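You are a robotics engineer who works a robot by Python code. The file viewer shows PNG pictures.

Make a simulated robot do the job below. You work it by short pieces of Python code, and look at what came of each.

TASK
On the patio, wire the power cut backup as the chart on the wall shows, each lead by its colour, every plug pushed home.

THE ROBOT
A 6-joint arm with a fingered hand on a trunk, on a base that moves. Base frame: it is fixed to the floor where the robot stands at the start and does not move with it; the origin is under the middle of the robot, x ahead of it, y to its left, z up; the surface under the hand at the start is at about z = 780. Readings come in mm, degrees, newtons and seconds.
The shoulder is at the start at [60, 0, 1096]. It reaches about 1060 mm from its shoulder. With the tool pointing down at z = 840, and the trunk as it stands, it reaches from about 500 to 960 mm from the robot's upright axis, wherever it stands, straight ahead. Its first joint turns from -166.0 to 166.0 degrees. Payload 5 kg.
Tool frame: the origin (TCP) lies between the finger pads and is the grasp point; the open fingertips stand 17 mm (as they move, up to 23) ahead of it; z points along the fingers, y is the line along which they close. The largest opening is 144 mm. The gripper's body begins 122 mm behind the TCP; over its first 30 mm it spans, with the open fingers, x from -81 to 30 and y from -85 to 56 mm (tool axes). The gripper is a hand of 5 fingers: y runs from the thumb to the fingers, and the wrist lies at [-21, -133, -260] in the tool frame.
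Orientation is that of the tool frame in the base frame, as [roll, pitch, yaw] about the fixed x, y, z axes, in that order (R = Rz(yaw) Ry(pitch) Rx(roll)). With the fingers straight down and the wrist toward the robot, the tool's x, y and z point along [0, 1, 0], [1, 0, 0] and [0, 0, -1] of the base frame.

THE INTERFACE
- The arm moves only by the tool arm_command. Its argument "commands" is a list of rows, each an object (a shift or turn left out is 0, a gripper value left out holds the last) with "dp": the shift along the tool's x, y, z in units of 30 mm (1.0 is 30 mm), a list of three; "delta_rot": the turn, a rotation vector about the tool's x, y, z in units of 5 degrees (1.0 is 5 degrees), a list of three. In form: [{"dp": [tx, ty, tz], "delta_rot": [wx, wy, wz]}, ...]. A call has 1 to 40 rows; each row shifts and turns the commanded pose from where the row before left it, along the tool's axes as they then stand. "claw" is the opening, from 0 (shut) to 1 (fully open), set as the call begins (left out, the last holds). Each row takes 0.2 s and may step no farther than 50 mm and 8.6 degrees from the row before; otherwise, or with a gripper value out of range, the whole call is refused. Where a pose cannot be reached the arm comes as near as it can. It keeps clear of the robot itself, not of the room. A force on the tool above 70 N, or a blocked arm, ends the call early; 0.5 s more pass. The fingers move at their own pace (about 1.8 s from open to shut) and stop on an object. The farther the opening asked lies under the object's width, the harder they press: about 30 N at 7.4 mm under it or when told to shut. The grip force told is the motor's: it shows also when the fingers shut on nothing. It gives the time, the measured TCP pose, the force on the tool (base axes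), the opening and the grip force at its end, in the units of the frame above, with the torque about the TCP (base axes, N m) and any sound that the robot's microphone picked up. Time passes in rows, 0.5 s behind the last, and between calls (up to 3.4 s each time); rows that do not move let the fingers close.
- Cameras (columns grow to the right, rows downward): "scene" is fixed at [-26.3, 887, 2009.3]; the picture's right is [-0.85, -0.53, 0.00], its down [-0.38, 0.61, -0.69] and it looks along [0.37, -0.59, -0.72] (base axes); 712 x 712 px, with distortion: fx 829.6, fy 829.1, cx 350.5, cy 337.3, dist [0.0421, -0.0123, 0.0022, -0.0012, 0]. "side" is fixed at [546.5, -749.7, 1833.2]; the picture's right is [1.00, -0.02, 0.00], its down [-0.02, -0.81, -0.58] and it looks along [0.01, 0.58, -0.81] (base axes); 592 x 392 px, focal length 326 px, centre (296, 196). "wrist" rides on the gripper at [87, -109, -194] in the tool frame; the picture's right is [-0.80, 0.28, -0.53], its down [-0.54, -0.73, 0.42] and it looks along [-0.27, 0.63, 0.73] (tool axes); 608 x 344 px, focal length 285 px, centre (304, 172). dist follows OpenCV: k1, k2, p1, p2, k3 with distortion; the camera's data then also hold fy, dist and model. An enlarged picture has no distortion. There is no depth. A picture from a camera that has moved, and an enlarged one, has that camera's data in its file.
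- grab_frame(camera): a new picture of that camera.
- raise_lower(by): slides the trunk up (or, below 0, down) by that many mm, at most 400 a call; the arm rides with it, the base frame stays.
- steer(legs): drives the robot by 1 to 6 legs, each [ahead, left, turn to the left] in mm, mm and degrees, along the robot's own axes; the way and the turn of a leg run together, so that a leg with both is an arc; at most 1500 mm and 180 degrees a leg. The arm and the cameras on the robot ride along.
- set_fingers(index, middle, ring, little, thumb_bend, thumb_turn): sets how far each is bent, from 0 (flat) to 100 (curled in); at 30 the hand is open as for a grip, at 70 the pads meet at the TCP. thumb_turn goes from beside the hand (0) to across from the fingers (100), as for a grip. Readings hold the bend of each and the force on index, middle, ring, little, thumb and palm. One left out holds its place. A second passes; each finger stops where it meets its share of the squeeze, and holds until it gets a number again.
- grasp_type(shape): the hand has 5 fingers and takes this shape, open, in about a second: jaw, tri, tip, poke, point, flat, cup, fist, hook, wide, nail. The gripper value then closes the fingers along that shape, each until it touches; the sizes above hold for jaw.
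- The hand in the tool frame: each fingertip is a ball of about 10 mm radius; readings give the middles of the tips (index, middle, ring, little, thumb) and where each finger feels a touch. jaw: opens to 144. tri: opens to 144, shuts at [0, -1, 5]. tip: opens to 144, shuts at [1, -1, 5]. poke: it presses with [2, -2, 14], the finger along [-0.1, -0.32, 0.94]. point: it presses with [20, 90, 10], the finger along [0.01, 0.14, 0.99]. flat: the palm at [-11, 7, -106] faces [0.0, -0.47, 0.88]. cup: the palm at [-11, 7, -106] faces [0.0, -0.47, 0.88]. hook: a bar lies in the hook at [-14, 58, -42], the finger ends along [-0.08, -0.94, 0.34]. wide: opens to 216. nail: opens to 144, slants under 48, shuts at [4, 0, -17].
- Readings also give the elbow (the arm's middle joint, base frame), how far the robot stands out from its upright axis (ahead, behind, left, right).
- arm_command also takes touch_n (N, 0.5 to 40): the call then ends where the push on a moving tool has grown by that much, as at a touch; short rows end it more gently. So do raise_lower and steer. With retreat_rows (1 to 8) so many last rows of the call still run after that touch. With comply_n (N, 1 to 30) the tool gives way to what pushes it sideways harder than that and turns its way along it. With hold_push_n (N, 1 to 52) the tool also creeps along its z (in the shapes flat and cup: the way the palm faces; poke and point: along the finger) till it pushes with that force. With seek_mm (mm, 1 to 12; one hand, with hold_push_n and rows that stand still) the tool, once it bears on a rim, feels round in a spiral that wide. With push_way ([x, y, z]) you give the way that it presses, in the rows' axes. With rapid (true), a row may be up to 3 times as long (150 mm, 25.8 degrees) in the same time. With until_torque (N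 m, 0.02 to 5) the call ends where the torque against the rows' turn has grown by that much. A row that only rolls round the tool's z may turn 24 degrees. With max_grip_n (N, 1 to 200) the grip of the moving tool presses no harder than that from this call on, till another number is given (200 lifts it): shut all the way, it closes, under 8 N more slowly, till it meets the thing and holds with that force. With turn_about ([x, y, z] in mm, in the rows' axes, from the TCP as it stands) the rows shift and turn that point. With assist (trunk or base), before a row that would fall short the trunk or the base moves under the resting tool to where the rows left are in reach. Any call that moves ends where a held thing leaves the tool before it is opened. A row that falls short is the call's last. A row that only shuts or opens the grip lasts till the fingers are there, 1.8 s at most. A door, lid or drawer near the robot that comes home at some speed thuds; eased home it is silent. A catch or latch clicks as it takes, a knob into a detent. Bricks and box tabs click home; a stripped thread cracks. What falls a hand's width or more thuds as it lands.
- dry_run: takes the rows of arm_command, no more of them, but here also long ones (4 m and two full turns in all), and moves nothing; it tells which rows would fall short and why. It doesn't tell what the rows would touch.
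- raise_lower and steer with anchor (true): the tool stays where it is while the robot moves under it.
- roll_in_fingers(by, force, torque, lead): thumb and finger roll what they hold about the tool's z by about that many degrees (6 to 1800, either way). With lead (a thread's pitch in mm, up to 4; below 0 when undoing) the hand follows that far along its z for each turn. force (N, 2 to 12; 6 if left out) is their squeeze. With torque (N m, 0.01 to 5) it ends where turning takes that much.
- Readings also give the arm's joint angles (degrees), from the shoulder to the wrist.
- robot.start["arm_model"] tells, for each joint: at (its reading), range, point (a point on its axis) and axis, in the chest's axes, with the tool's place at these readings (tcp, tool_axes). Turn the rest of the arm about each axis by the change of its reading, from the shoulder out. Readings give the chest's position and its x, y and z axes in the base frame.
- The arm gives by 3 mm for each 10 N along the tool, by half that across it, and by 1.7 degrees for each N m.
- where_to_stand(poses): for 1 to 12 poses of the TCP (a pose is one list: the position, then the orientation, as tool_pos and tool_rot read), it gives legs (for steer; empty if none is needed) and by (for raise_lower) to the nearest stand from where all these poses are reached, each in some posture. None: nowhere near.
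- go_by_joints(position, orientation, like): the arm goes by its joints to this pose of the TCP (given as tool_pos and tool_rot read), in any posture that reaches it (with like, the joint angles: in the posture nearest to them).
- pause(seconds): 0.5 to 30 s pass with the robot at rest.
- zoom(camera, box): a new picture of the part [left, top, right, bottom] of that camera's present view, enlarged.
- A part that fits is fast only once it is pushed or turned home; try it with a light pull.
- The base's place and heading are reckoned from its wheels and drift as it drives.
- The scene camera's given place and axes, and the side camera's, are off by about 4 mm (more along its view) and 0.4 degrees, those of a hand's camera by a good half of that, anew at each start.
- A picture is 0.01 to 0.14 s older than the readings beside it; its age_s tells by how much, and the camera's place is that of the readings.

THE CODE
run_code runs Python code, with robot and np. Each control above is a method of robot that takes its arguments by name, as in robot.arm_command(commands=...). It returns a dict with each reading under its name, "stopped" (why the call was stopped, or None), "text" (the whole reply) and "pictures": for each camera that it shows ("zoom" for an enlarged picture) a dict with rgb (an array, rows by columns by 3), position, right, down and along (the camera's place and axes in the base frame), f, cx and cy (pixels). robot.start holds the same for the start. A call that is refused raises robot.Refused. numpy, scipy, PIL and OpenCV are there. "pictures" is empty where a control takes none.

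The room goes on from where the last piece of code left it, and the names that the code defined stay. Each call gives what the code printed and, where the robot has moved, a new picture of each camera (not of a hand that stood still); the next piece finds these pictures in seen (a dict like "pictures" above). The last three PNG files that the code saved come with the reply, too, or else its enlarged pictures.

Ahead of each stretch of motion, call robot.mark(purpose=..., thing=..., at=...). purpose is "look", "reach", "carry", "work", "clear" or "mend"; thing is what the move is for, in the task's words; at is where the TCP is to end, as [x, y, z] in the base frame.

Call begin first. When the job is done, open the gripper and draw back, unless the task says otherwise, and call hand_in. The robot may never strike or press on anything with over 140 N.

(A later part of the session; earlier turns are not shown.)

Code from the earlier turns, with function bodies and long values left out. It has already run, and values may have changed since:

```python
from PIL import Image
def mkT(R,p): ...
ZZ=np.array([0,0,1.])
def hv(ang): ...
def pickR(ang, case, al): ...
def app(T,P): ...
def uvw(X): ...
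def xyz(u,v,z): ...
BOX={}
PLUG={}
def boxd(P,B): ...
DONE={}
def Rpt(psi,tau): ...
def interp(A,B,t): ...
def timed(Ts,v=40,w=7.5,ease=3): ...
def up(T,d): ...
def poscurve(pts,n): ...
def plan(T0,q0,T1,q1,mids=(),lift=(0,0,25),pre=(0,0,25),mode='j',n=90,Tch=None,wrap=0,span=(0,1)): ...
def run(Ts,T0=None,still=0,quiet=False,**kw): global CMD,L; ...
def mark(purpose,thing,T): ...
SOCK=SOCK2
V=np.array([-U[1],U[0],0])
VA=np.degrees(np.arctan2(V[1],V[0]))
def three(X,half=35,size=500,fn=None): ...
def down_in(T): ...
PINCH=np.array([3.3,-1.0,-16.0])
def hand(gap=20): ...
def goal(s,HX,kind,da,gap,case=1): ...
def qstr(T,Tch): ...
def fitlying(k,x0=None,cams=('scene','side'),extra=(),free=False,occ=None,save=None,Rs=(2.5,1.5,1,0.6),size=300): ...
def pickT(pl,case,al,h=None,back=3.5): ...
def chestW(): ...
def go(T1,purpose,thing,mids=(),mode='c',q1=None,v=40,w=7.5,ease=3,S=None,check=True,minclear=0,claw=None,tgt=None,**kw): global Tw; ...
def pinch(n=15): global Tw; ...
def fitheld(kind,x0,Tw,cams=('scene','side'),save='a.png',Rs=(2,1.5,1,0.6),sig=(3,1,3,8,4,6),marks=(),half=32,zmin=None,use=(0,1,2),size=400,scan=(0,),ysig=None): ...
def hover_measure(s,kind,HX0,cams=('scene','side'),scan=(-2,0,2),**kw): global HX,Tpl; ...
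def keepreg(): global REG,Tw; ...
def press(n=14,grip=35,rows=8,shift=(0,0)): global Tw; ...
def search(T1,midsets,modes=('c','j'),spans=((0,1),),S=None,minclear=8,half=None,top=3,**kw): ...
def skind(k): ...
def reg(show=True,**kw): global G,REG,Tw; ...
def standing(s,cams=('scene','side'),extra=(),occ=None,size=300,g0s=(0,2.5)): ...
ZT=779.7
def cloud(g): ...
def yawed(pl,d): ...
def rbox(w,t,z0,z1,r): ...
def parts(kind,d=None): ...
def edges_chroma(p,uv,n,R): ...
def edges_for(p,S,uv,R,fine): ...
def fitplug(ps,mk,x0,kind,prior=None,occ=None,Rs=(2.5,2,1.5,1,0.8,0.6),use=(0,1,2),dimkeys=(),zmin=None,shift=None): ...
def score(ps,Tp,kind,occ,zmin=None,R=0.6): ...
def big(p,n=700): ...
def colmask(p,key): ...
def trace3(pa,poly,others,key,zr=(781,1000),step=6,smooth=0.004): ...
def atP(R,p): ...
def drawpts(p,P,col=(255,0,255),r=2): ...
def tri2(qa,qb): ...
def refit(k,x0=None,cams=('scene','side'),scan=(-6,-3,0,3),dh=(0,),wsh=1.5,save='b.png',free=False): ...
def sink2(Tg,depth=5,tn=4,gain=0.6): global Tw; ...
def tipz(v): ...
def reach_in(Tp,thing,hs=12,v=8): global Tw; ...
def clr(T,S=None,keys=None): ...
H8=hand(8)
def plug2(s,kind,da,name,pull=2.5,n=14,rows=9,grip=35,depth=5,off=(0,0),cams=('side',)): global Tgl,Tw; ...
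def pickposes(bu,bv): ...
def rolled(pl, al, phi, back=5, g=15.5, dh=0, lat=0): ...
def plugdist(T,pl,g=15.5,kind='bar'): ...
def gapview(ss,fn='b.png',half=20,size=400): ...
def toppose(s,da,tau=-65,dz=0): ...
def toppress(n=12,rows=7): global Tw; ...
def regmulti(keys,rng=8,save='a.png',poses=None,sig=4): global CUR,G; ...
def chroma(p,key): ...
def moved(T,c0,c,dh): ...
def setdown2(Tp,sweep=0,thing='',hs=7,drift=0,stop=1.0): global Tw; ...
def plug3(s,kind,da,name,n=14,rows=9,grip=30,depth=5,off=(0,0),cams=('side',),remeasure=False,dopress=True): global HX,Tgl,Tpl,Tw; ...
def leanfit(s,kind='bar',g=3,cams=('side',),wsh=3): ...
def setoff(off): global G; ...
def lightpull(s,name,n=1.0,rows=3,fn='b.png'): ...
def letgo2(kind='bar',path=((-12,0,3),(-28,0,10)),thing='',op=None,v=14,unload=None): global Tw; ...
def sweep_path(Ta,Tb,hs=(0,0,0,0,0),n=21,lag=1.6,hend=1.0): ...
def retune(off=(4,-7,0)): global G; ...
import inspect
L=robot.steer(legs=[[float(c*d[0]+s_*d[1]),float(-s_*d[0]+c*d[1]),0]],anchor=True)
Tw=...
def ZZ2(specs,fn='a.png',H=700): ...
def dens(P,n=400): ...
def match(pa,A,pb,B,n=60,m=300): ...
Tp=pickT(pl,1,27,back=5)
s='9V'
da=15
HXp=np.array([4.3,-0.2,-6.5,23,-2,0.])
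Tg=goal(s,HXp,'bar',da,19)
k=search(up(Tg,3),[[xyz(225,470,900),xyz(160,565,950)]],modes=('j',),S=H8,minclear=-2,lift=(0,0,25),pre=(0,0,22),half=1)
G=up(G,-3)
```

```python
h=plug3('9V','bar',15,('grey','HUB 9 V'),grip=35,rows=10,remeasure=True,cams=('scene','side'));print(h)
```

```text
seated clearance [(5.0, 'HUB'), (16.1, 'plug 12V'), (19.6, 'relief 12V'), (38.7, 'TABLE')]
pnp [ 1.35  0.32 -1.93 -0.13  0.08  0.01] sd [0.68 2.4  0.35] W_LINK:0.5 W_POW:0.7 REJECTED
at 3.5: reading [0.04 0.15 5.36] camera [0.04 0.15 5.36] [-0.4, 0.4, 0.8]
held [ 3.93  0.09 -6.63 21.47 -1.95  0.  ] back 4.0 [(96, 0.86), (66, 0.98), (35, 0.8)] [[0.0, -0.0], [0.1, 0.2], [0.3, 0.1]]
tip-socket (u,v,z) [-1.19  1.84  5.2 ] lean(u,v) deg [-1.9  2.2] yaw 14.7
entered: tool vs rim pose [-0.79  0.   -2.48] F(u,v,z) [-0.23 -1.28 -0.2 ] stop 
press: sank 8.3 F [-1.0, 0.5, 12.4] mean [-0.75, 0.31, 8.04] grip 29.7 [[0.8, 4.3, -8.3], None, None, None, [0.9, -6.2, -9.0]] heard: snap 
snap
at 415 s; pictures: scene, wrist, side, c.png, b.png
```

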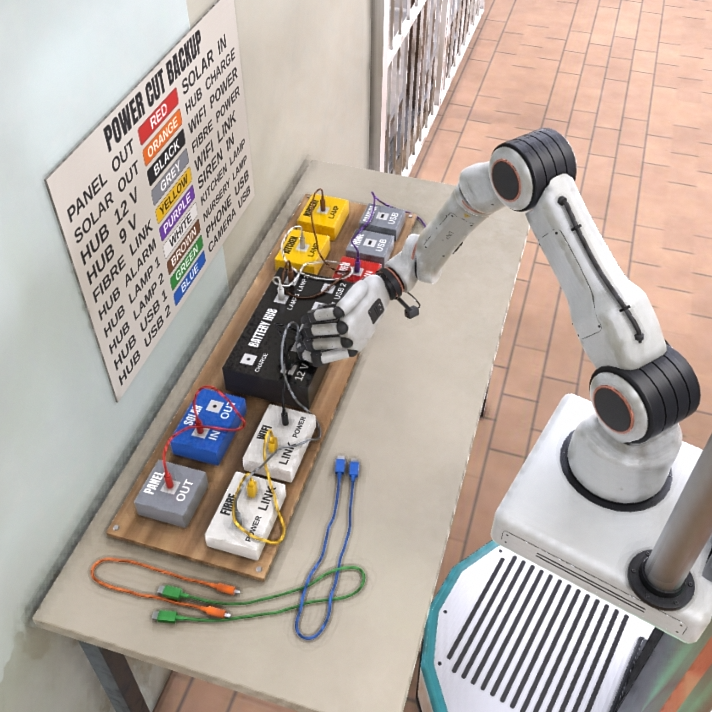

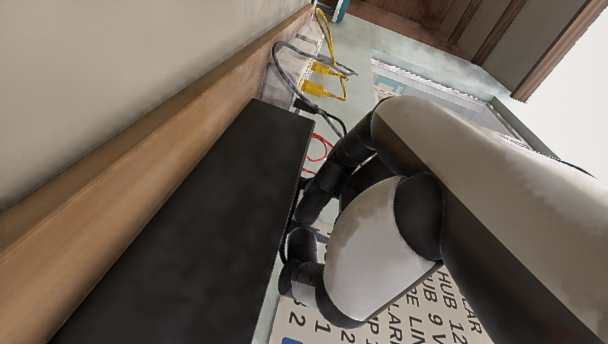

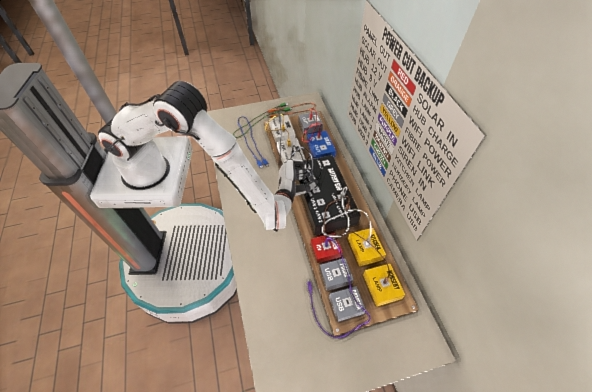

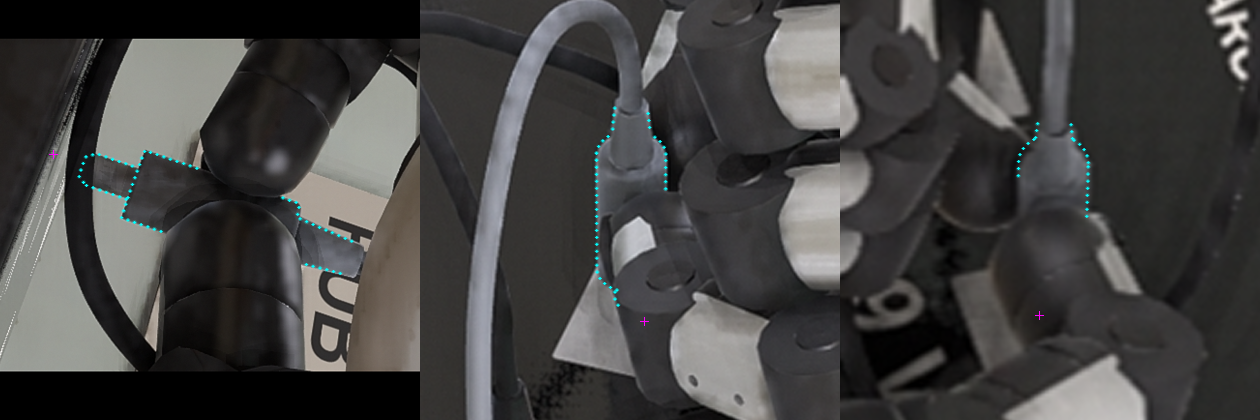

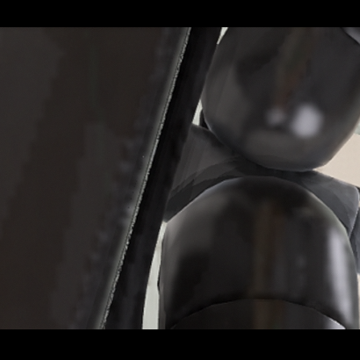

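```python
DONE['9V']='gy2'
letgo2('bar',path=((-12,0,3),(-28,0,18),(-42,0,42)),thing='grey plug in HUB 9 V',op=15)
reg();gapview(['9V','12V']);CUR=None
for s_ in ('9V','12V'):
    try: standing(s_)
    except Exception as ex: print(s_,ex)
```

```text
t417.4 pinch[581.8   2.2 913.4] psi/tau[119.8 -71.1] F[0.1, 0.7, -0.2] Tq[-0.02, 0.01, -0.02] gap16.3 grip0.1 ff[0.1, 0.0, 0.0, 0.0, 0.1] tips[[3.9, 19.4, -15.3], [2.2, -18.4, -17.1]] q[ 30  40 109  46 100 104] err[ 0.9  9.2 -2.2] [-0.1  0.1  0.5]  {"joints allow a turn about the tool's z of": [120.0, -100.0]}
pnp [ 1.57  1.03 -0.26  0.07 -0.06  0.06] sd [0.31 0.27 0.06] PANEL:0.8 W_POW:0.8 12V:0.7 9V:0.6 ALARM:1.0 F_POW:0.6 F_LINK:0.7 W_LINK:0.8 
9V gap 0.3 lean [ 1.4 -1.2] [(67, 0.97), (61, 0.93)]
12V gap 0.7 lean [0.2 0.9] [(67, 0.94), (64, 0.86)]
at 417 s; pictures: scene, wrist, side, b.png
```

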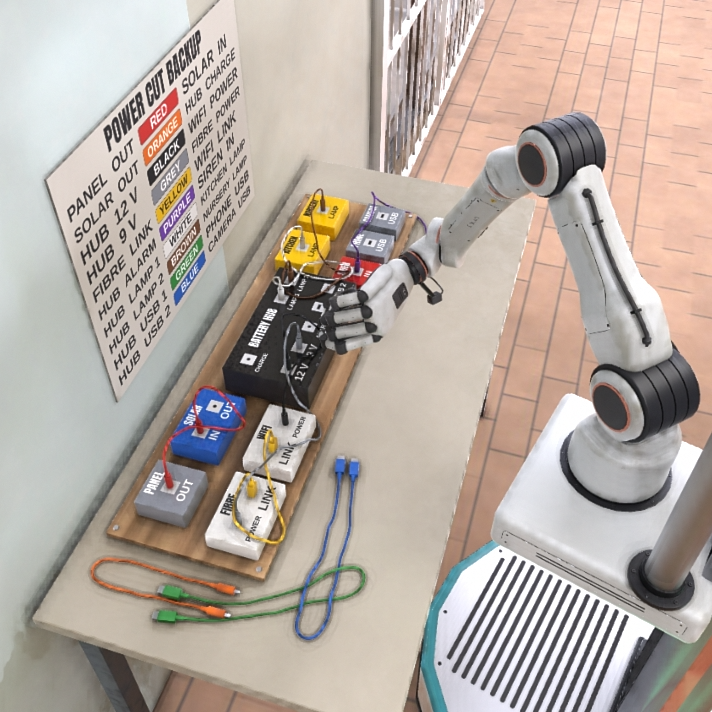

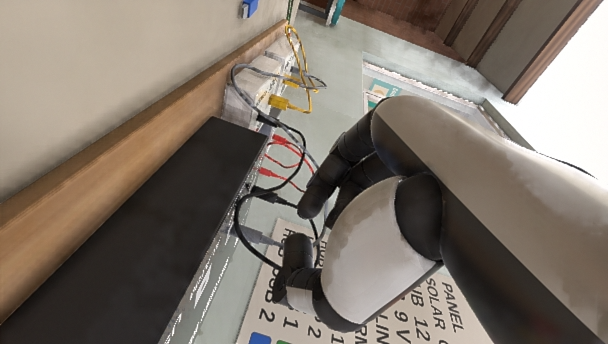

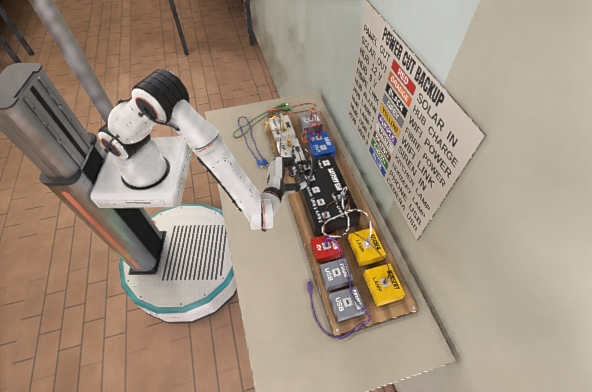

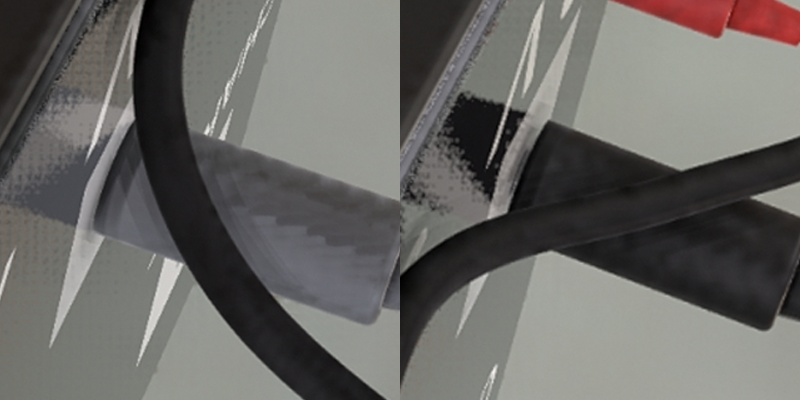

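```python
ZZ2([('scene',[255,305,345,435]),('side',[270,130,335,195])],fn='g.png',H=800)
sv=DONE.pop('12V')
for d_ in(-45,-30,-20,-10,0):
    T=toppose('12V',d_,dz=2);T2=goal('12V',[4.3,0,-8,23,0,0],'bar',d_,-9);print(d_,clr(T,hand(7))[:3],qstr(T,chestW()),'|',clr(T2,hand(15))[:3])
DONE['12V']=sv
```

```text
-45 [(24.9, 'HUB'), (28.1, 'plug 9V'), (29.2, 'relief 9V')] [-10, 25, 138, 163, 62, 89]x / [-10, 25, 138, 17, -62, -58] self143 arm186 | [(4.6, 'HUB'), (15.3, 'relief W_POW'), (27.9, 'plug W_POW')]
-30 [(19.0, 'relief 9V'), (19.1, 'plug 9V'), (24.9, 'HUB')] [1, 25, 137, 133, 63, 98] / [1, 25, 137, -13, -63, -48] self141 arm186 | [(5.4, 'HUB'), (13.4, 'relief W_POW'), (21.7, 'plug 9V')]
-20 [(10.9, 'relief 9V'), (12.4, 'plug 9V'), (24.9, 'HUB')] [7, 27, 134, 113, 66, 103] / [7, 27, 134, -31, -66, -41] self139 arm186 | [(5.5, 'HUB'), (13.8, 'plug 9V'), (15.2, 'relief W_POW')]
-10 [(3.1, 'relief 9V'), (6.5, 'plug 9V'), (24.9, 'HUB')] [12, 29, 129, 95, 70, 108] / [12, 29, 129, -47, -70, -33] self135 arm186 | [(5.2, 'plug 9V'), (5.5, 'HUB'), (8.3, 'relief 9V')]
0 [(-3.8, 'relief 9V'), (2.8, 'plug 9V'), (24.9, 'HUB')] [16, 32, 122, 78, 75, 112] / [16, 32, 122, -60, -75, -26] self130 arm177 | [(-3.8, 'plug 9V'), (-0.9, 'relief 9V'), (5.0, 'HUB')]
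at 417 s; pictures: none, as the robot has not moved
```

View /workdir/runs/start0/g.png

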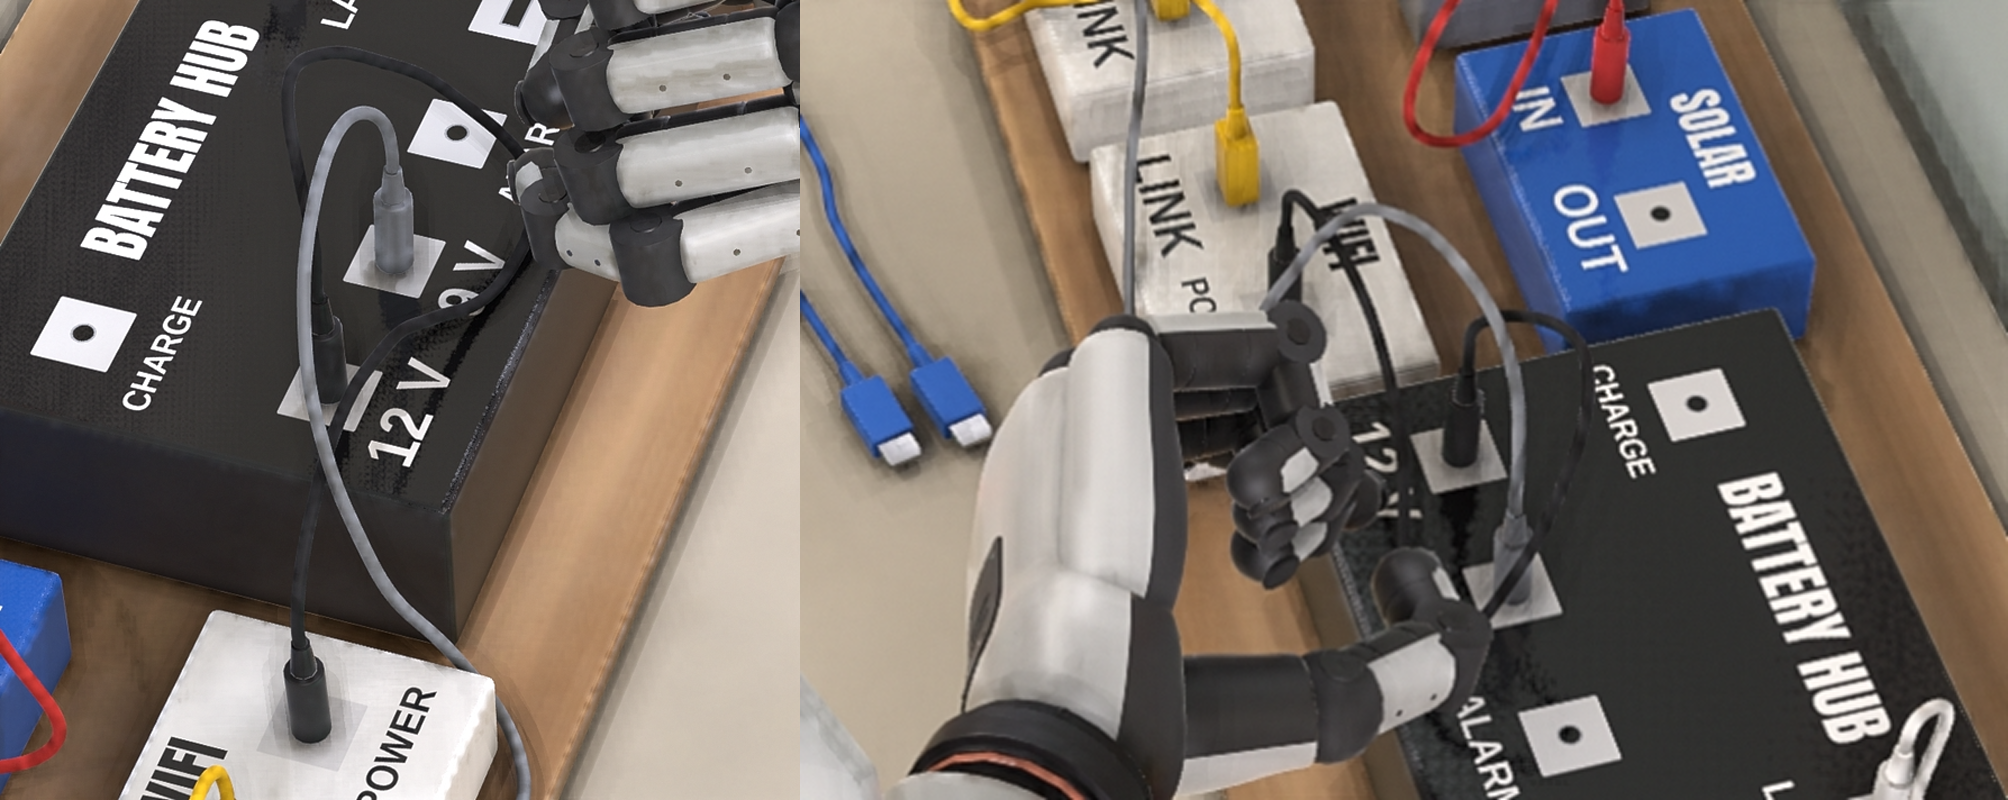

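```python
def reseat(s,da,thing,mids=(),hi=14,n=12,tau=-65,v=24,pre=22,half=1):
    global Tw,G
    T=toppose(s,da,tau=tau,dz=5);h=hv(VA+da+90);h=T[:3,2].copy();h[2]=0;h/=np.linalg.norm(h);Ta=up(T,hi*ZZ-h*pre)
    sv=DONE.pop(s)
    try:
        k=search(Ta,[list(mids)],modes=('j',),S=hand(7),minclear=3,lift=(0,0,0),pre=(0,0,0),half=half)
        ok=k is not None and go(Ta,'reach',thing,S=hand(7),minclear=3,v=v,w=6.5,ease=3,tgt=T,claw=7,**k)
    finally: DONE[s]=sv
    if not ok: return None
    keepreg();reg(rng=8);return T
def reseat2(s,T,thing,hi=14,n=12,rows=9):
    global Tw
    mark('work',thing,up(T,-8))
    ss,P,_=poscurve([Tw[:3,3],T[:3,3]+hi*ZZ*0.8,T[:3,3]],20);Ts=[mkT(interp(Tw,T,min(1,2*t))[:3,:3],p) for t,p in zip(ss,P)];Tt=timed(Ts,v=7,w=4,ease=2);run(Tt,T0=Tw,quiet=True);keepreg()
    print('over',uvw(app(Tw,PINCH)-SOCK[s]),L['force'],L.get('touch'))
    run([Tw]*rows,T0=Tw,hold_push_n=n,push_way=down_in(Tw),quiet=True);keepreg();print('pressed',uvw(app(Tw,PINCH)-SOCK[s]),L['force'],L.get('mean force'),L.get('touch'),L['finger_gap'],L.get('heard',''))
Tt12=reseat('12V',-20,'black plug in HUB 12 V');three(SOCK['12V']+35*ZZ,half=40,size=450)
```

```text
250 mids 0 j  {'ok': True, 'q': [8, 22, 138, 113, 66, 104], 'marg': 9, 'jump': 1, 'clear': (24.9, 'relief 9V', (3, -16, -17)), 'arm': 170, 'selfc': 103, 'rot': 36, 'jt': 170, 'mid': (24.9, 'relief 9V')}
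153,561,910 ψ119 τ-71 e3 | 142,565,910 ψ115 τ-71 e3 | 131,568,910 ψ109 τ-70 e4 | 119,573,910 ψ102 τ-69 e4 | 108,576,910 ψ96 τ-68 e3 | 95,581,910 ψ90 τ-66 e2 | 85,585,910 ψ86 τ-65 e0 | 72,589,910 ψ84 τ-65 e0
8 {'ok': True, 'q': [8, 22, 138, 113, 66, 104], 'marg': 9, 'jump': 1, 'clear': (24.9, 'relief 9V', (3, -16, -17)), 'arm': 170, 'selfc': 103, 'rot': 36, 'jt': 170, 'mid': (24.9, 'relief 9V')}
t420.1 pinch[587.6  88.  913.2] psi/tau[ 85.4 -65. ] F[0.5, -0.3, -0.3] Tq[0.0, -0.01, 0.03] gap7.7 grip0.2 ff[0.1, 0.0, 0.0, 0.0, 0.0] tips[[3.7, 13.7, -15.7], [2.7, -15.0, -18.5]] q[  8  22 137 112  66 104] err[-1.1 10.6  2.5] [ 0.3 -0.   0.9]  {"joints allow a turn about the tool's z of": [100.0, -60.0]}
pnp [-1.5   0.89 -0.99 -0.21  0.17  0.09] sd [0.09 0.04 0.02] PANEL:0.7 W_LINK:0.8 SOL_IN:0.5 W_POW:0.8 SOL_OUT:1.0 CHARGE:0.5 12V:0.8 9V:0.6
at 420 s; pictures: scene, wrist, side, a.png
```

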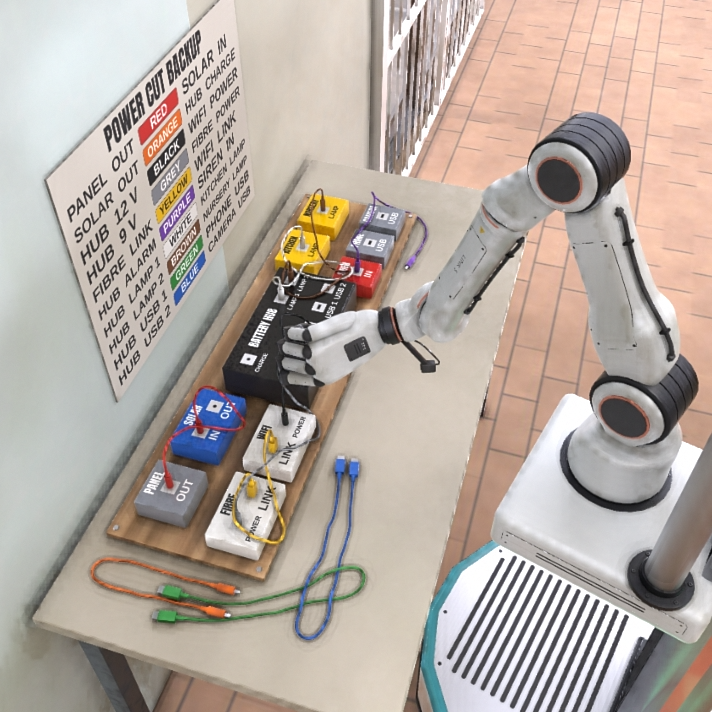

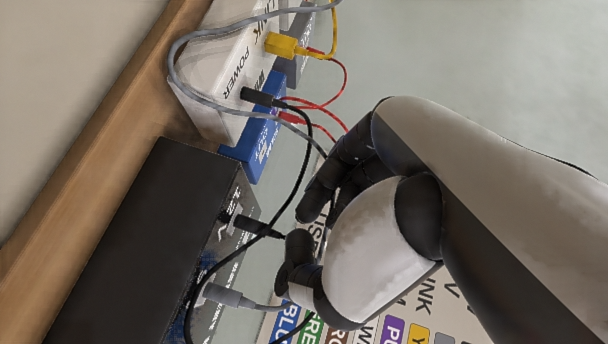

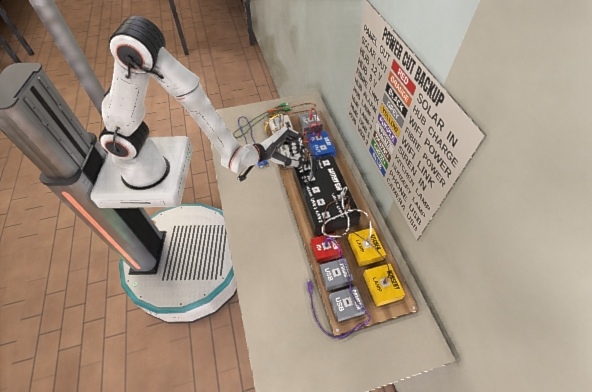

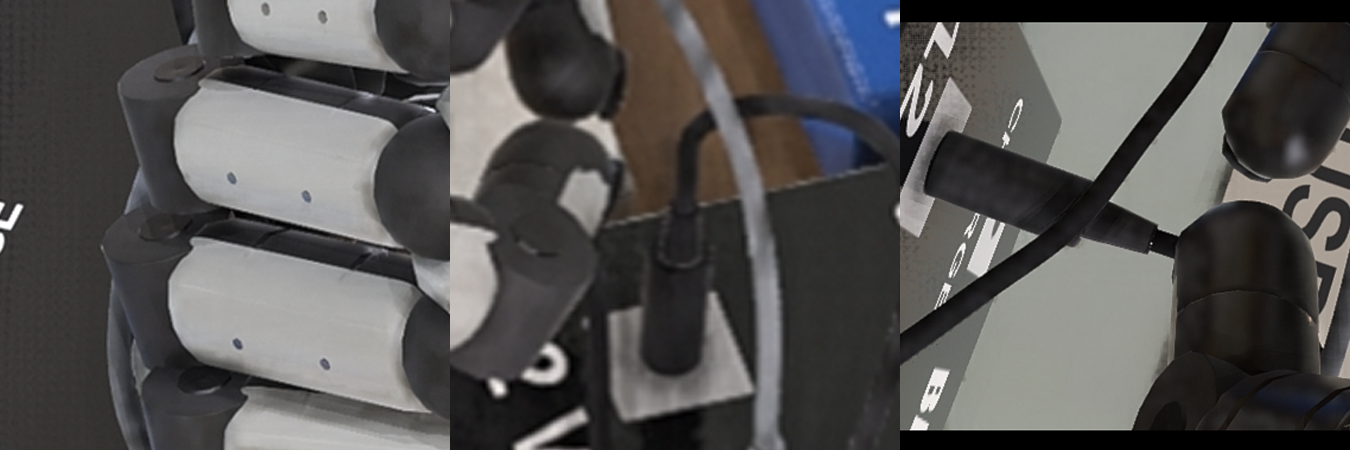

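```python
reseat2('12V',Tt12,'black plug in HUB 12 V');reg();gapview(['12V','9V']);standing('12V',cams=('side',))
```

```text
over [-1.9  -0.09 40.74] [0.1, -0.3, 0.3] None
pressed [-0.73 -1.18 19.91] [-0.3, 0.3, 6.5] [0.03, -0.76, 3.2] [[4.0, 6.8, -15.9], None, None, None, [2.2, -5.3, -15.3]] 8.1 
pnp [ 0.36 -0.91 -0.32  0.07 -0.05  0.09] sd [0.19 0.09 0.03] PANEL:0.3 W_LINK:0.8 SOL_IN:0.8 W_POW:0.8 SOL_OUT:0.8 12V:0.7 9V:0.2 
12V gap 4.1 lean [1.3 1. ] [(87, 0.37)]
at 424 s; pictures: scene, wrist, side, b.png
```

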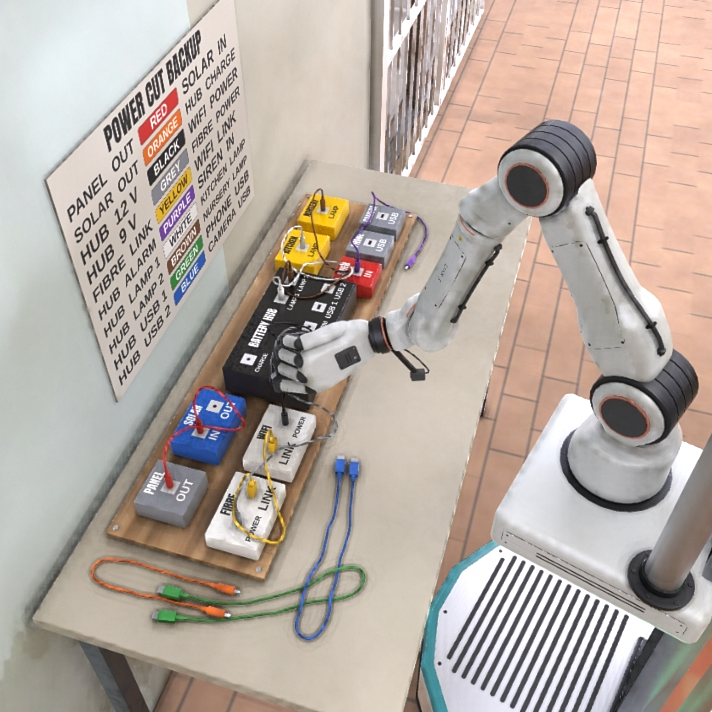

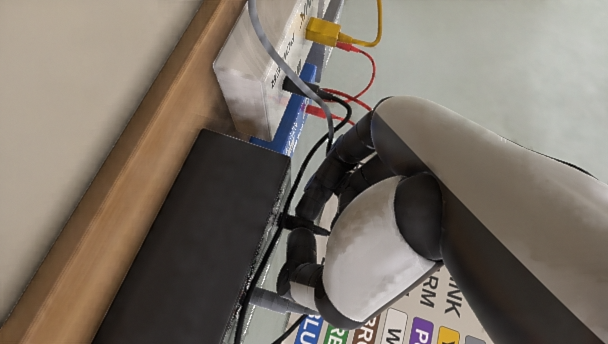

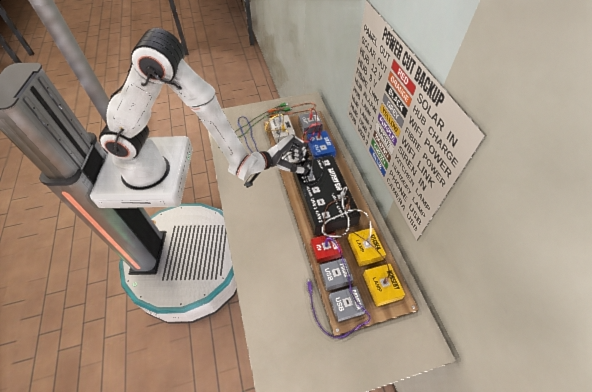

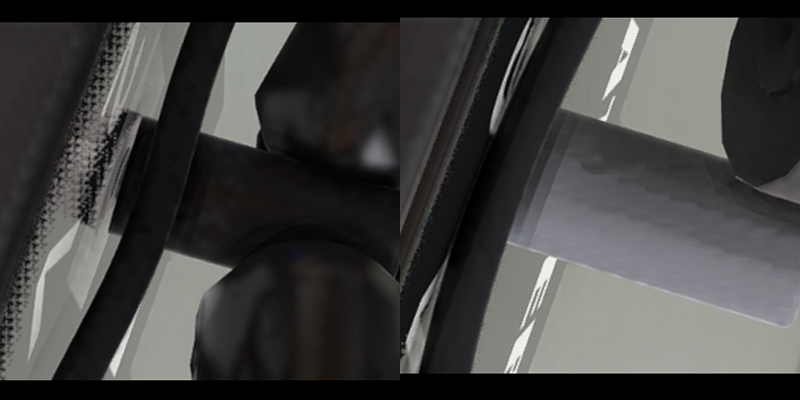

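```python
press(n=14,rows=9,grip=35);reg();gapview(['12V'],half=12,size=500)
```

```text
press: sank 3.4 F [-2.5, -0.9, 13.2] mean [-1.47, -0.41, 13.23] grip 30.0 [[4.6, 6.9, -16.3], None, None, None, [1.0, -6.1, -17.5]] heard:  
pnp [0.08 1.09 0.88 0.02 0.07 0.05] sd [0.33 0.4  0.13] PANEL:0.3 W_LINK:0.8 SOL_IN:0.7 W_POW:0.8 SOL_OUT:0.8
at 427 s; pictures: scene, wrist, side, b.png
```

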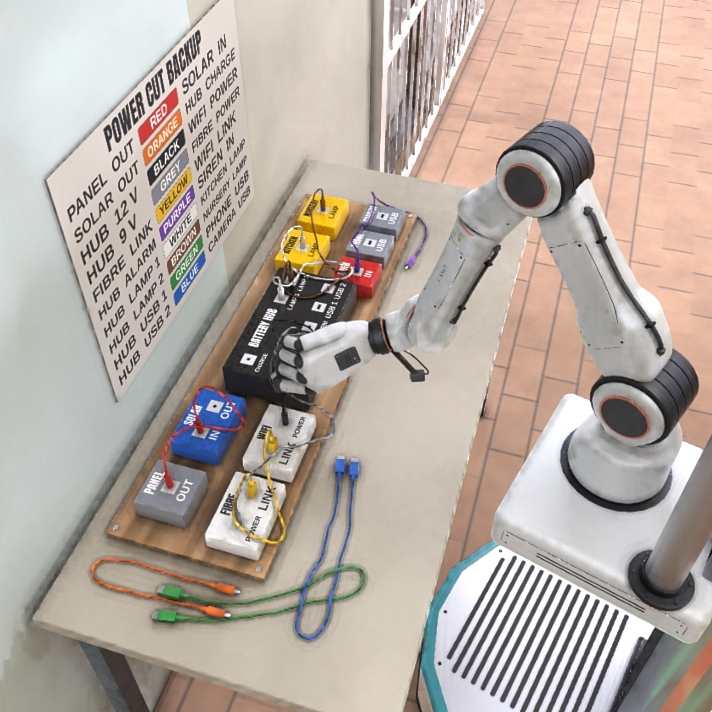

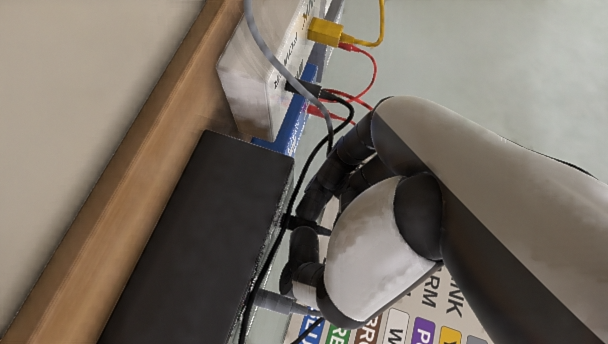

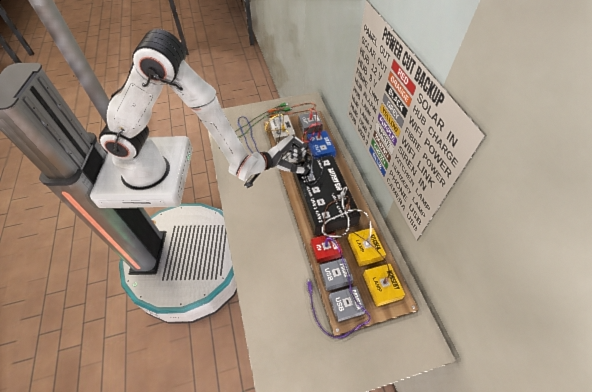

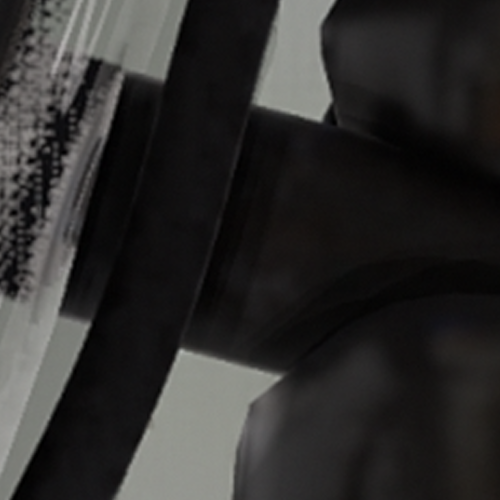

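```python
letgo2('bar',path=((-12,0,3),(-30,0,20),(-55,0,45)),thing='black plug in HUB 12 V',op=15)
reg();standing('12V');standing('9V');CUR='pu';x_,im=fitlying('pu1');Image.fromarray(im).save('f.png');PLUG['pu1']=x_[:4]
pl=x_[:4].copy()
for dv in(0,10,20,30,35):
  for yaw in(0,10,-10):
    p2=pl.copy();p2[:3]-=dv*V;p2[3]+=yaw;T=pickT(p2,1,27,back=5);print(dv,yaw,clr(T,hand(15))[:3],qstr(T,chestW()))
```

```text
t429.3 pinch[554.4  89.6 917.9] psi/tau[ 84.8 -65.2] F[-0.2, -0.2, -0.5] Tq[-0.04, -0.01, -0.01] gap15.9 grip0.0 ff[0.0, 0.0, 0.0, 0.0, 0.1] tips[[4.3, 18.0, -15.8], [3.3, -18.7, -18.4]] q[  8  18 143 113  68 101] err[-1.1  9.4 -2.5] [-0.4  0.   0.1]  {"joints allow a turn about the tool's z of": [100.0, -60.0]}
pnp [ 0.18 -0.85 -0.36 -0.03 -0.02 -0.16] sd [0.1  0.05 0.03] PANEL:0.8 W_LINK:0.8 SOL_IN:0.6 W_POW:0.9 SOL_OUT:1.0 CHARGE:0.2 12V:0.9 9V:0.4 F_LINK:0.5 
12V gap -0.6 lean [-2.  3.] [(65, 0.91), (65, 0.68)]
9V gap 0.5 lean [-4.3  0.1] [(64, 0.58), (67, 0.94)]
pu1 [ 602.35 -377.16  784.68   95.07    0.04    0.  ] uv [516.52 488.14 784.68] ang 171 [(108, 1.0), (144, 0.99)]
0 0 [(-17.1, 'PHONE'), (-8.5, 'BOARD'), (-4.9, 'CAMERA')] [49, 69, 54, 30, 76, -93] / [49, 68, 55, -108, -76, 130] self30 arm164
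0 10 [(-19.0, 'PHONE'), (-9.1, 'BOARD'), (-7.6, 'CAMERA')] [49, 77, 38, 20, 90, -98] / [49, 77, 39, -107, -90, 135] self10 arm164
0 -10 [(-13.5, 'PHONE'), (-8.5, 'BOARD'), (-1.0, 'TABLE')] [50, 62, 66, 39, 64, -89] / [50, 62, 66, -106, -64, 126] self47 arm164
10 0 [(-12.3, 'PHONE'), (-6.8, 'BOARD'), (-1.0, 'TABLE')] [50, 68, 56, 30, 76, -94] / [50, 68, 56, -108, -76, 129] self30 arm164
10 10 [(-12.9, 'PHONE'), (-6.8, 'BOARD'), (-1.5, 'CAMERA')] [49, 75, 41, 20, 90, -99] / [49, 75, 41, -107, -90, 134] self10 arm164
10 -10 [(-7.8, 'PHONE'), (-6.8, 'BOARD'), (-1.0, 'TABLE')] [50, 62, 68, 39, 64, -90] / [50, 62, 68, -106, -64, 125] self47 arm164
20 0 [(-3.5, 'PHONE'), (-2.9, 'BOARD'), (-1.0, 'TABLE')] [51, 67, 58, 30, 76, -95] / [51, 67, 58, -108, -76, 127] self29 arm164
20 10 [(-6.9, 'PHONE'), (-3.8, 'BOARD'), (-1.0, 'TABLE')] [50, 74, 44, 20, 89, -100] / [50, 74, 44, -107, -89, 132] self10 arm164
20 -10 [(-1.0, 'TABLE'), (-0.8, 'BOARD'), (1.8, 'PHONE')] [51, 61, 69, 40, 64, -91] / [51, 61, 69, -106, -64, 124] self46 arm164
30 0 [(-1.0, 'TABLE'), (5.2, 'BOARD'), (6.5, 'PHONE')] [52, 66, 59, 30, 76, -96] / [52, 66, 59, -107, -76, 126] self29 arm164
30 10 [(-1.0, 'TABLE'), (3.1, 'PHONE'), (3.9, 'BOARD')] [51, 73, 46, 20, 89, -101] / [51, 73, 46, -108, -89, 131] self10 arm164
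30 -10 [(-1.0, 'TABLE'), (7.5, 'BOARD'), (11.7, 'PHONE')] [52, 60, 70, 40, 65, -92] / [52, 60, 70, -105, -65, 123] self46 arm164
35 0 [(-1.0, 'TABLE'), (9.4, 'BOARD'), (11.5, 'PHONE')] [52, 66, 60, 30, 76, -97] / [52, 66, 60, -107, -76, 126] self29 arm164
35 10 [(-1.0, 'TABLE'), (6.9, 'BOARD'), (8.1, 'PHONE')] [51, 72, 47, 20, 89, -102] / [51, 72, 47, -108, -89, 130] self10 arm164
35 -10 [(-1.0, 'TABLE'), (11.8, 'BOARD'), (16.7, 'PHONE')] [52, 60, 71, 39, 65, -93] / [52, 60, 71, -105, -65, 122] self45 arm164
at 429 s; pictures: scene, wrist, side, f.png
```

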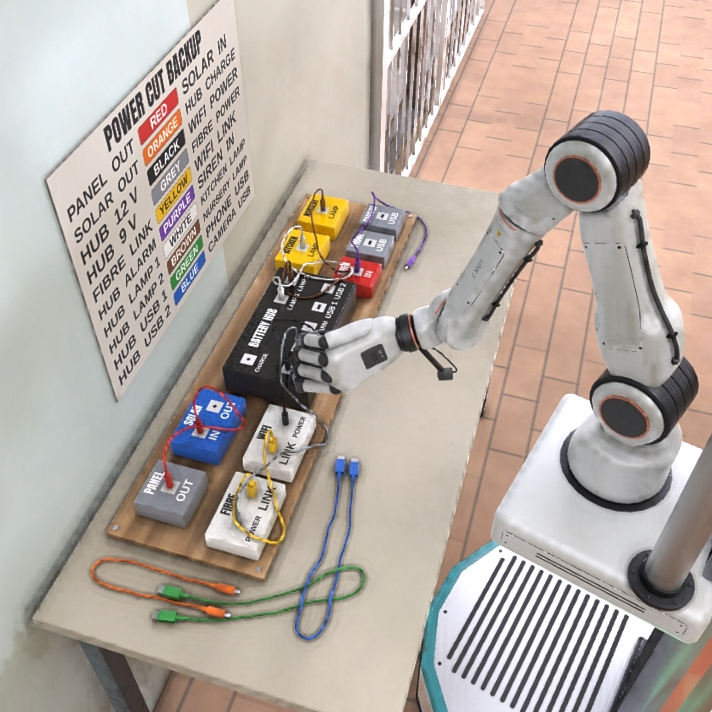

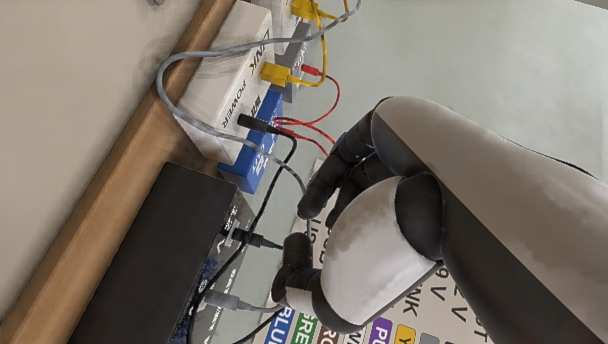

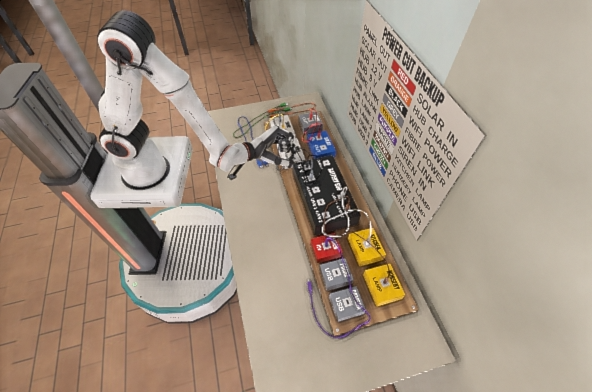

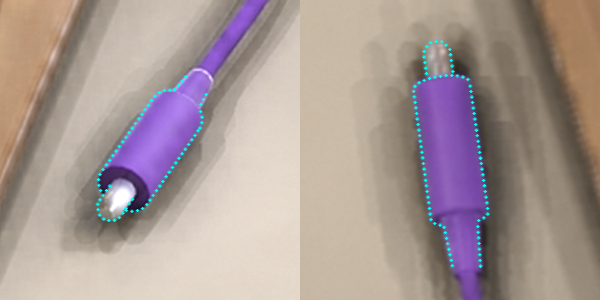

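```python
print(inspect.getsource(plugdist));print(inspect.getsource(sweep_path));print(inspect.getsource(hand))
def cdist(T,g,keys=('BOARD','PHONE','CAMERA','SIREN','TABLE')):
    P=uvw(app(T,cloud(g)));return {k_:round(float(boxd(P,BOX[k_]).min()),1) for k_ in keys}
print(BOX['BOARD'],BOX['PHONE'])
for tau in(-20,-30,-40):
  for da_ in(-9,0):
    for u_,v_,z_ in[(521,502,794),(521,503,795),(526,501,793)]:
        T=atP(Rpt(VA+90+da_,tau),xyz(u_,v_,z_));print(tau,da_,(u_,v_,z_),cdist(T,2),'plug',plugdist(T,pl,2,'bar'),clr(T,hand(2))[:1],qstr(T,chestW()).split('/')[1])
```

```text
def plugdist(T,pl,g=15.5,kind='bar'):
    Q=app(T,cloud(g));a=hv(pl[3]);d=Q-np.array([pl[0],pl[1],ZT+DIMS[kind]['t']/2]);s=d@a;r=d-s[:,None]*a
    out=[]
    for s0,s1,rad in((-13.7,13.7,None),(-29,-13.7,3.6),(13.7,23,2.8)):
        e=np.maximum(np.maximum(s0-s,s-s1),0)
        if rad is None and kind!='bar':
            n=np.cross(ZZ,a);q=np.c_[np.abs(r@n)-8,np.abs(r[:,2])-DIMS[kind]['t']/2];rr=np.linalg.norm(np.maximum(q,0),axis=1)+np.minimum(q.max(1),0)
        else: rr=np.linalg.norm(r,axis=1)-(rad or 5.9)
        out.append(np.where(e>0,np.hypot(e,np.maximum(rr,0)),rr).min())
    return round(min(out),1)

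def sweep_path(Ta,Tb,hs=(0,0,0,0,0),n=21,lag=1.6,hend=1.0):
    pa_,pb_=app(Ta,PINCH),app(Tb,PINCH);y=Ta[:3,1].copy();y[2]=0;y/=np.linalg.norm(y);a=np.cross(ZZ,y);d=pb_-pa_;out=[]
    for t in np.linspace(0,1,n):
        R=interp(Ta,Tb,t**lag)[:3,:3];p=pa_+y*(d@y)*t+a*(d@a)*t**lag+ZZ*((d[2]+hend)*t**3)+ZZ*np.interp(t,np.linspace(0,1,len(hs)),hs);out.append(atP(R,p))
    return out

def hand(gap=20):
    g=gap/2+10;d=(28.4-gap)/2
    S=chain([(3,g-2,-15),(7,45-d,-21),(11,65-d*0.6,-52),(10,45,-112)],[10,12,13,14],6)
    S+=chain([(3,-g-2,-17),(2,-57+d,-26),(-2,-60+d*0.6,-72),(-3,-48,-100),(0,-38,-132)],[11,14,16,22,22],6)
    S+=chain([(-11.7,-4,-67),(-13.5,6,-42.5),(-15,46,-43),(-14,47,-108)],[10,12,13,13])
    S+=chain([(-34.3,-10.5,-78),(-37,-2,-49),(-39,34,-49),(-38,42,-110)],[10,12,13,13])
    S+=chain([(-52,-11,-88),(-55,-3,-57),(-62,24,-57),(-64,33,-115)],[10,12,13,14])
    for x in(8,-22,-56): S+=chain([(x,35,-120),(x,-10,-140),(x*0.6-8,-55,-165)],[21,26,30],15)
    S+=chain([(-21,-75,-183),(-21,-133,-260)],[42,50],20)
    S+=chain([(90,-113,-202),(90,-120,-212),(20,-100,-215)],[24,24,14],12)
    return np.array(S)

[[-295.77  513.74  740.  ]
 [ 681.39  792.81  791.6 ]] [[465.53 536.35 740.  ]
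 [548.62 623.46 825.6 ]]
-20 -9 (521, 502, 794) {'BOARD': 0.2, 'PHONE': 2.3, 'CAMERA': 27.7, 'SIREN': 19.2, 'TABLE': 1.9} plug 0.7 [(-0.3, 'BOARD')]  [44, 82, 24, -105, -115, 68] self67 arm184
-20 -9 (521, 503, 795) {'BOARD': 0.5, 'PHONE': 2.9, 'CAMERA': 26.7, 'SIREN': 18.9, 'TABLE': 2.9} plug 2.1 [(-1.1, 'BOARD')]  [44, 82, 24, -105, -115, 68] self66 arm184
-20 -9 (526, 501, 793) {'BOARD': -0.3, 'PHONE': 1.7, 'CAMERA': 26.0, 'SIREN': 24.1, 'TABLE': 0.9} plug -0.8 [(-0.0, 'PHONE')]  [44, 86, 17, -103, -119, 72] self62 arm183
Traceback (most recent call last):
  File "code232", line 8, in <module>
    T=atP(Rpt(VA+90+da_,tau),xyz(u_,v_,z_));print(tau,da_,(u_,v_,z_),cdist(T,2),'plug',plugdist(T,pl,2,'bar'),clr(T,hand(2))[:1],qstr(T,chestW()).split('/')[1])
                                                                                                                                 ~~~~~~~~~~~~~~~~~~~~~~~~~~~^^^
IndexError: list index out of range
at 429 s; pictures: none, as the robot has not moved
```

```python
for tau in(12,20,26):
  for ang in(81,92,105):
    for u_,v_,z_ in[(521,503,795),(524,502,794)]:
        T=atP(pickR(ang+VA-90,1,tau),xyz(u_,v_,z_));print(tau,ang,(u_,v_,z_),cdist(T,2,('BOARD','PHONE','TABLE')),'plug',plugdist(T,pl,2,'bar'),qstr(T,chestW()))
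```

```text
12 81 (521, 503, 795) {'BOARD': 0.2, 'PHONE': 14.4, 'TABLE': 3.5} plug 2.3 [27, 45, 94, -77, 30, 114] / [27, 45, 94, 118, -30, -51] self148 arm156
12 81 (524, 502, 794) {'BOARD': 1.2, 'PHONE': 15.4, 'TABLE': 2.5} plug 1.3 [28, 45, 94, -77, 30, 114] / [28, 45, 94, 118, -30, -51] self148 arm156
12 92 (521, 503, 795) {'BOARD': 0.9, 'PHONE': 18.4, 'TABLE': 3.5} plug 0.4 [30, 44, 97, -82, 20, 113] / [30, 44, 97, 108, -20, -57] self143 arm173
12 92 (524, 502, 794) {'BOARD': 0.3, 'PHONE': 19.9, 'TABLE': 2.5} plug -0.7 [30, 44, 96, -82, 20, 112] / [31, 44, 96, 108, -20, -58] self142 arm174
12 105 (521, 503, 795) {'BOARD': -1.5, 'PHONE': 10.7, 'TABLE': 3.5} plug -1.7 [34, 44, 97, -84, 8, 108] / [34, 44, 97, 100, -8, -68] self134 arm194
12 105 (524, 502, 794) {'BOARD': -1.5, 'PHONE': 12.6, 'TABLE': 2.5} plug -2.8 [34, 44, 97, -84, 8, 108] / [34, 44, 97, 100, -8, -69] self134 arm194
20 81 (521, 503, 795) {'BOARD': -0.6, 'PHONE': 14.9, 'TABLE': 3.0} plug 1.9 [29, 44, 100, -97, 23, 141] / [29, 44, 100, 94, -23, -27] self139 arm164
20 81 (524, 502, 794) {'BOARD': 0.4, 'PHONE': 15.9, 'TABLE': 2.0} plug 0.9 [30, 44, 100, -97, 22, 141] / [30, 44, 100, 94, -22, -28] self139 arm164
20 92 (521, 503, 795) {'BOARD': 1.0, 'PHONE': 18.5, 'TABLE': 3.0} plug 0.1 [33, 43, 101, -115, 13, 152] / [33, 43, 101, 72, -13, -21] self133 arm183
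20 92 (524, 502, 794) {'BOARD': 1.4, 'PHONE': 20.1, 'TABLE': 2.0} plug -1.1 [33, 43, 101, -115, 13, 152] / [33, 43, 101, 72, -13, -21] self133 arm182
20 105 (521, 503, 795) {'BOARD': -1.9, 'PHONE': 10.7, 'TABLE': 3.0} plug -1.8 [37, 44, 100, 172, 6, -144]x / [37, 44, 100, -5, -6, 39] self124 arm183
20 105 (524, 502, 794) {'BOARD': -1.3, 'PHONE': 12.5, 'TABLE': 2.0} plug -3.2 [37, 44, 100, 170, 6, -142]x / [37, 44, 100, -7, -6, 41] self124 arm182
26 81 (521, 503, 795) {'BOARD': -1.2, 'PHONE': 15.3, 'TABLE': 2.8} plug 1.7 [31, 43, 103, -122, 21, 169] / [31, 43, 103, 69, -21, -1] self130 arm170
26 81 (524, 502, 794) {'BOARD': -0.2, 'PHONE': 16.3, 'TABLE': 1.8} plug 0.7 [31, 44, 103, -122, 21, 169] / [31, 44, 103, 69, -21, -1] self130 arm170
26 92 (521, 503, 795) {'BOARD': 0.3, 'PHONE': 18.7, 'TABLE': 2.8} plug -0.3 [34, 43, 104, -154, 14, -167] / [35, 43, 104, 33, -14, 19] self124 arm171
26 92 (524, 502, 794) {'BOARD': 1.3, 'PHONE': 20.3, 'TABLE': 1.8} plug -1.4 [35, 43, 103, -154, 14, -167] / [35, 43, 103, 33, -14, 20] self124 arm170
26 105 (521, 503, 795) {'BOARD': -1.6, 'PHONE': 10.8, 'TABLE': 2.8} plug -2.3 [39, 44, 101, 143, 13, -118] / [39, 44, 101, -30, -13, 69] self115 arm171
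26 105 (524, 502, 794) {'BOARD': -1.7, 'PHONE': 12.6, 'TABLE': 1.8} plug -3.4 [39, 45, 101, 142, 13, -117] / [39, 45, 101, -31, -13, 70] self115 arm170
at 429 s; pictures: none, as the robot has not moved
```

```python
Tr0=atP(pickR(81+VA-90,1,12),xyz(523,502.3,795));Th=up(Tr0,26)
k=search(Th,[[xyz(280,470,925),xyz(470,475,880)],[xyz(300,450,930)]],modes=('j',),S=hand(10),minclear=8,lift=(0,0,0),pre=(0,0,20),half=1);print(k)
```

```text
762 mids 0 j  {'ok': True, 'q': [28, 42, 95, -73, 31, 109], 'marg': 3, 'jump': 4, 'clear': (16.4, 'PHONE', (2, -48, -26)), 'arm': 192, 'selfc': 137, 'rot': 192, 'jt': 346, 'mid': (52.1, 'PHONE')}
768 mids 1 j  {'ok': True, 'q': [28, 42, 95, -73, 31, 109], 'marg': 2, 'jump': 4, 'clear': (16.4, 'PHONE', (2, -48, -26)), 'arm': 191, 'selfc': 137, 'rot': 192, 'jt': 352, 'mid': (47.7, 'PHONE')}
61,557,915 ψ84 τ-65 e0 | 135,518,922 ψ88 τ-67 e-10 | 209,490,924 ψ103 τ-67 e-29 | 291,467,924 ψ149 τ-52 e-53 | 371,461,912 ψ-148 τ10 e-47 | 452,471,887 ψ-112 τ20 e-22 | 506,492,860 ψ-93 τ15 e-5 | 523,502,821 ψ-84 τ12 e0
{'mids': [array([ 525.31, -152.8 ,  925.  ]), array([ 577.93, -335.44,  880.  ])], 'mode': 'j', 'q1': array([ 27.64,  42.38,   0.  ,  94.78, -73.23,  31.11, 108.71]), 'lift': (0, 0, 0), 'pre': (0, 0, 20)}
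at 429 s; pictures: none, as the robot has not moved
```

```python
LB={'hubL':np.array([[-60,530,780],[180,650,950]]),'hubR':np.array([[180,575,780],[430,730,915]]),'right':np.array([[400,570,780],[690,730,885]])}
def leadclr(k,T1,S,LB=LB):
    kk={a:b for a,b in k.items() if a!='q1'};Ts,ok=plan(Tw,L['joint angles'],T1,k['q1'],Tch=chestW(),n=40,**kk)
    for nm,B in LB.items(): print(nm,[int((boxd(uvw(app(T,S[:,:3])),B)-S[:,3]).min()) for T in Ts[::2]])
leadclr(k,Th,hand(10))
```

```text
hubL [-46, -29, -13, 1, 14, 26, 47, 62, 83, 109, 136, 165, 193, 212, 222, 221, 216, 208, 200, 193]
hubR [73, 62, 59, 58, 61, 70, 81, 87, 92, 93, 90, 83, 76, 71, 69, 67, 65, 66, 68, 68]
right [287, 263, 240, 218, 197, 179, 164, 151, 141, 127, 112, 98, 86, 75, 68, 63, 57, 51, 49, 49]
at 429 s; pictures: none, as the robot has not moved
```

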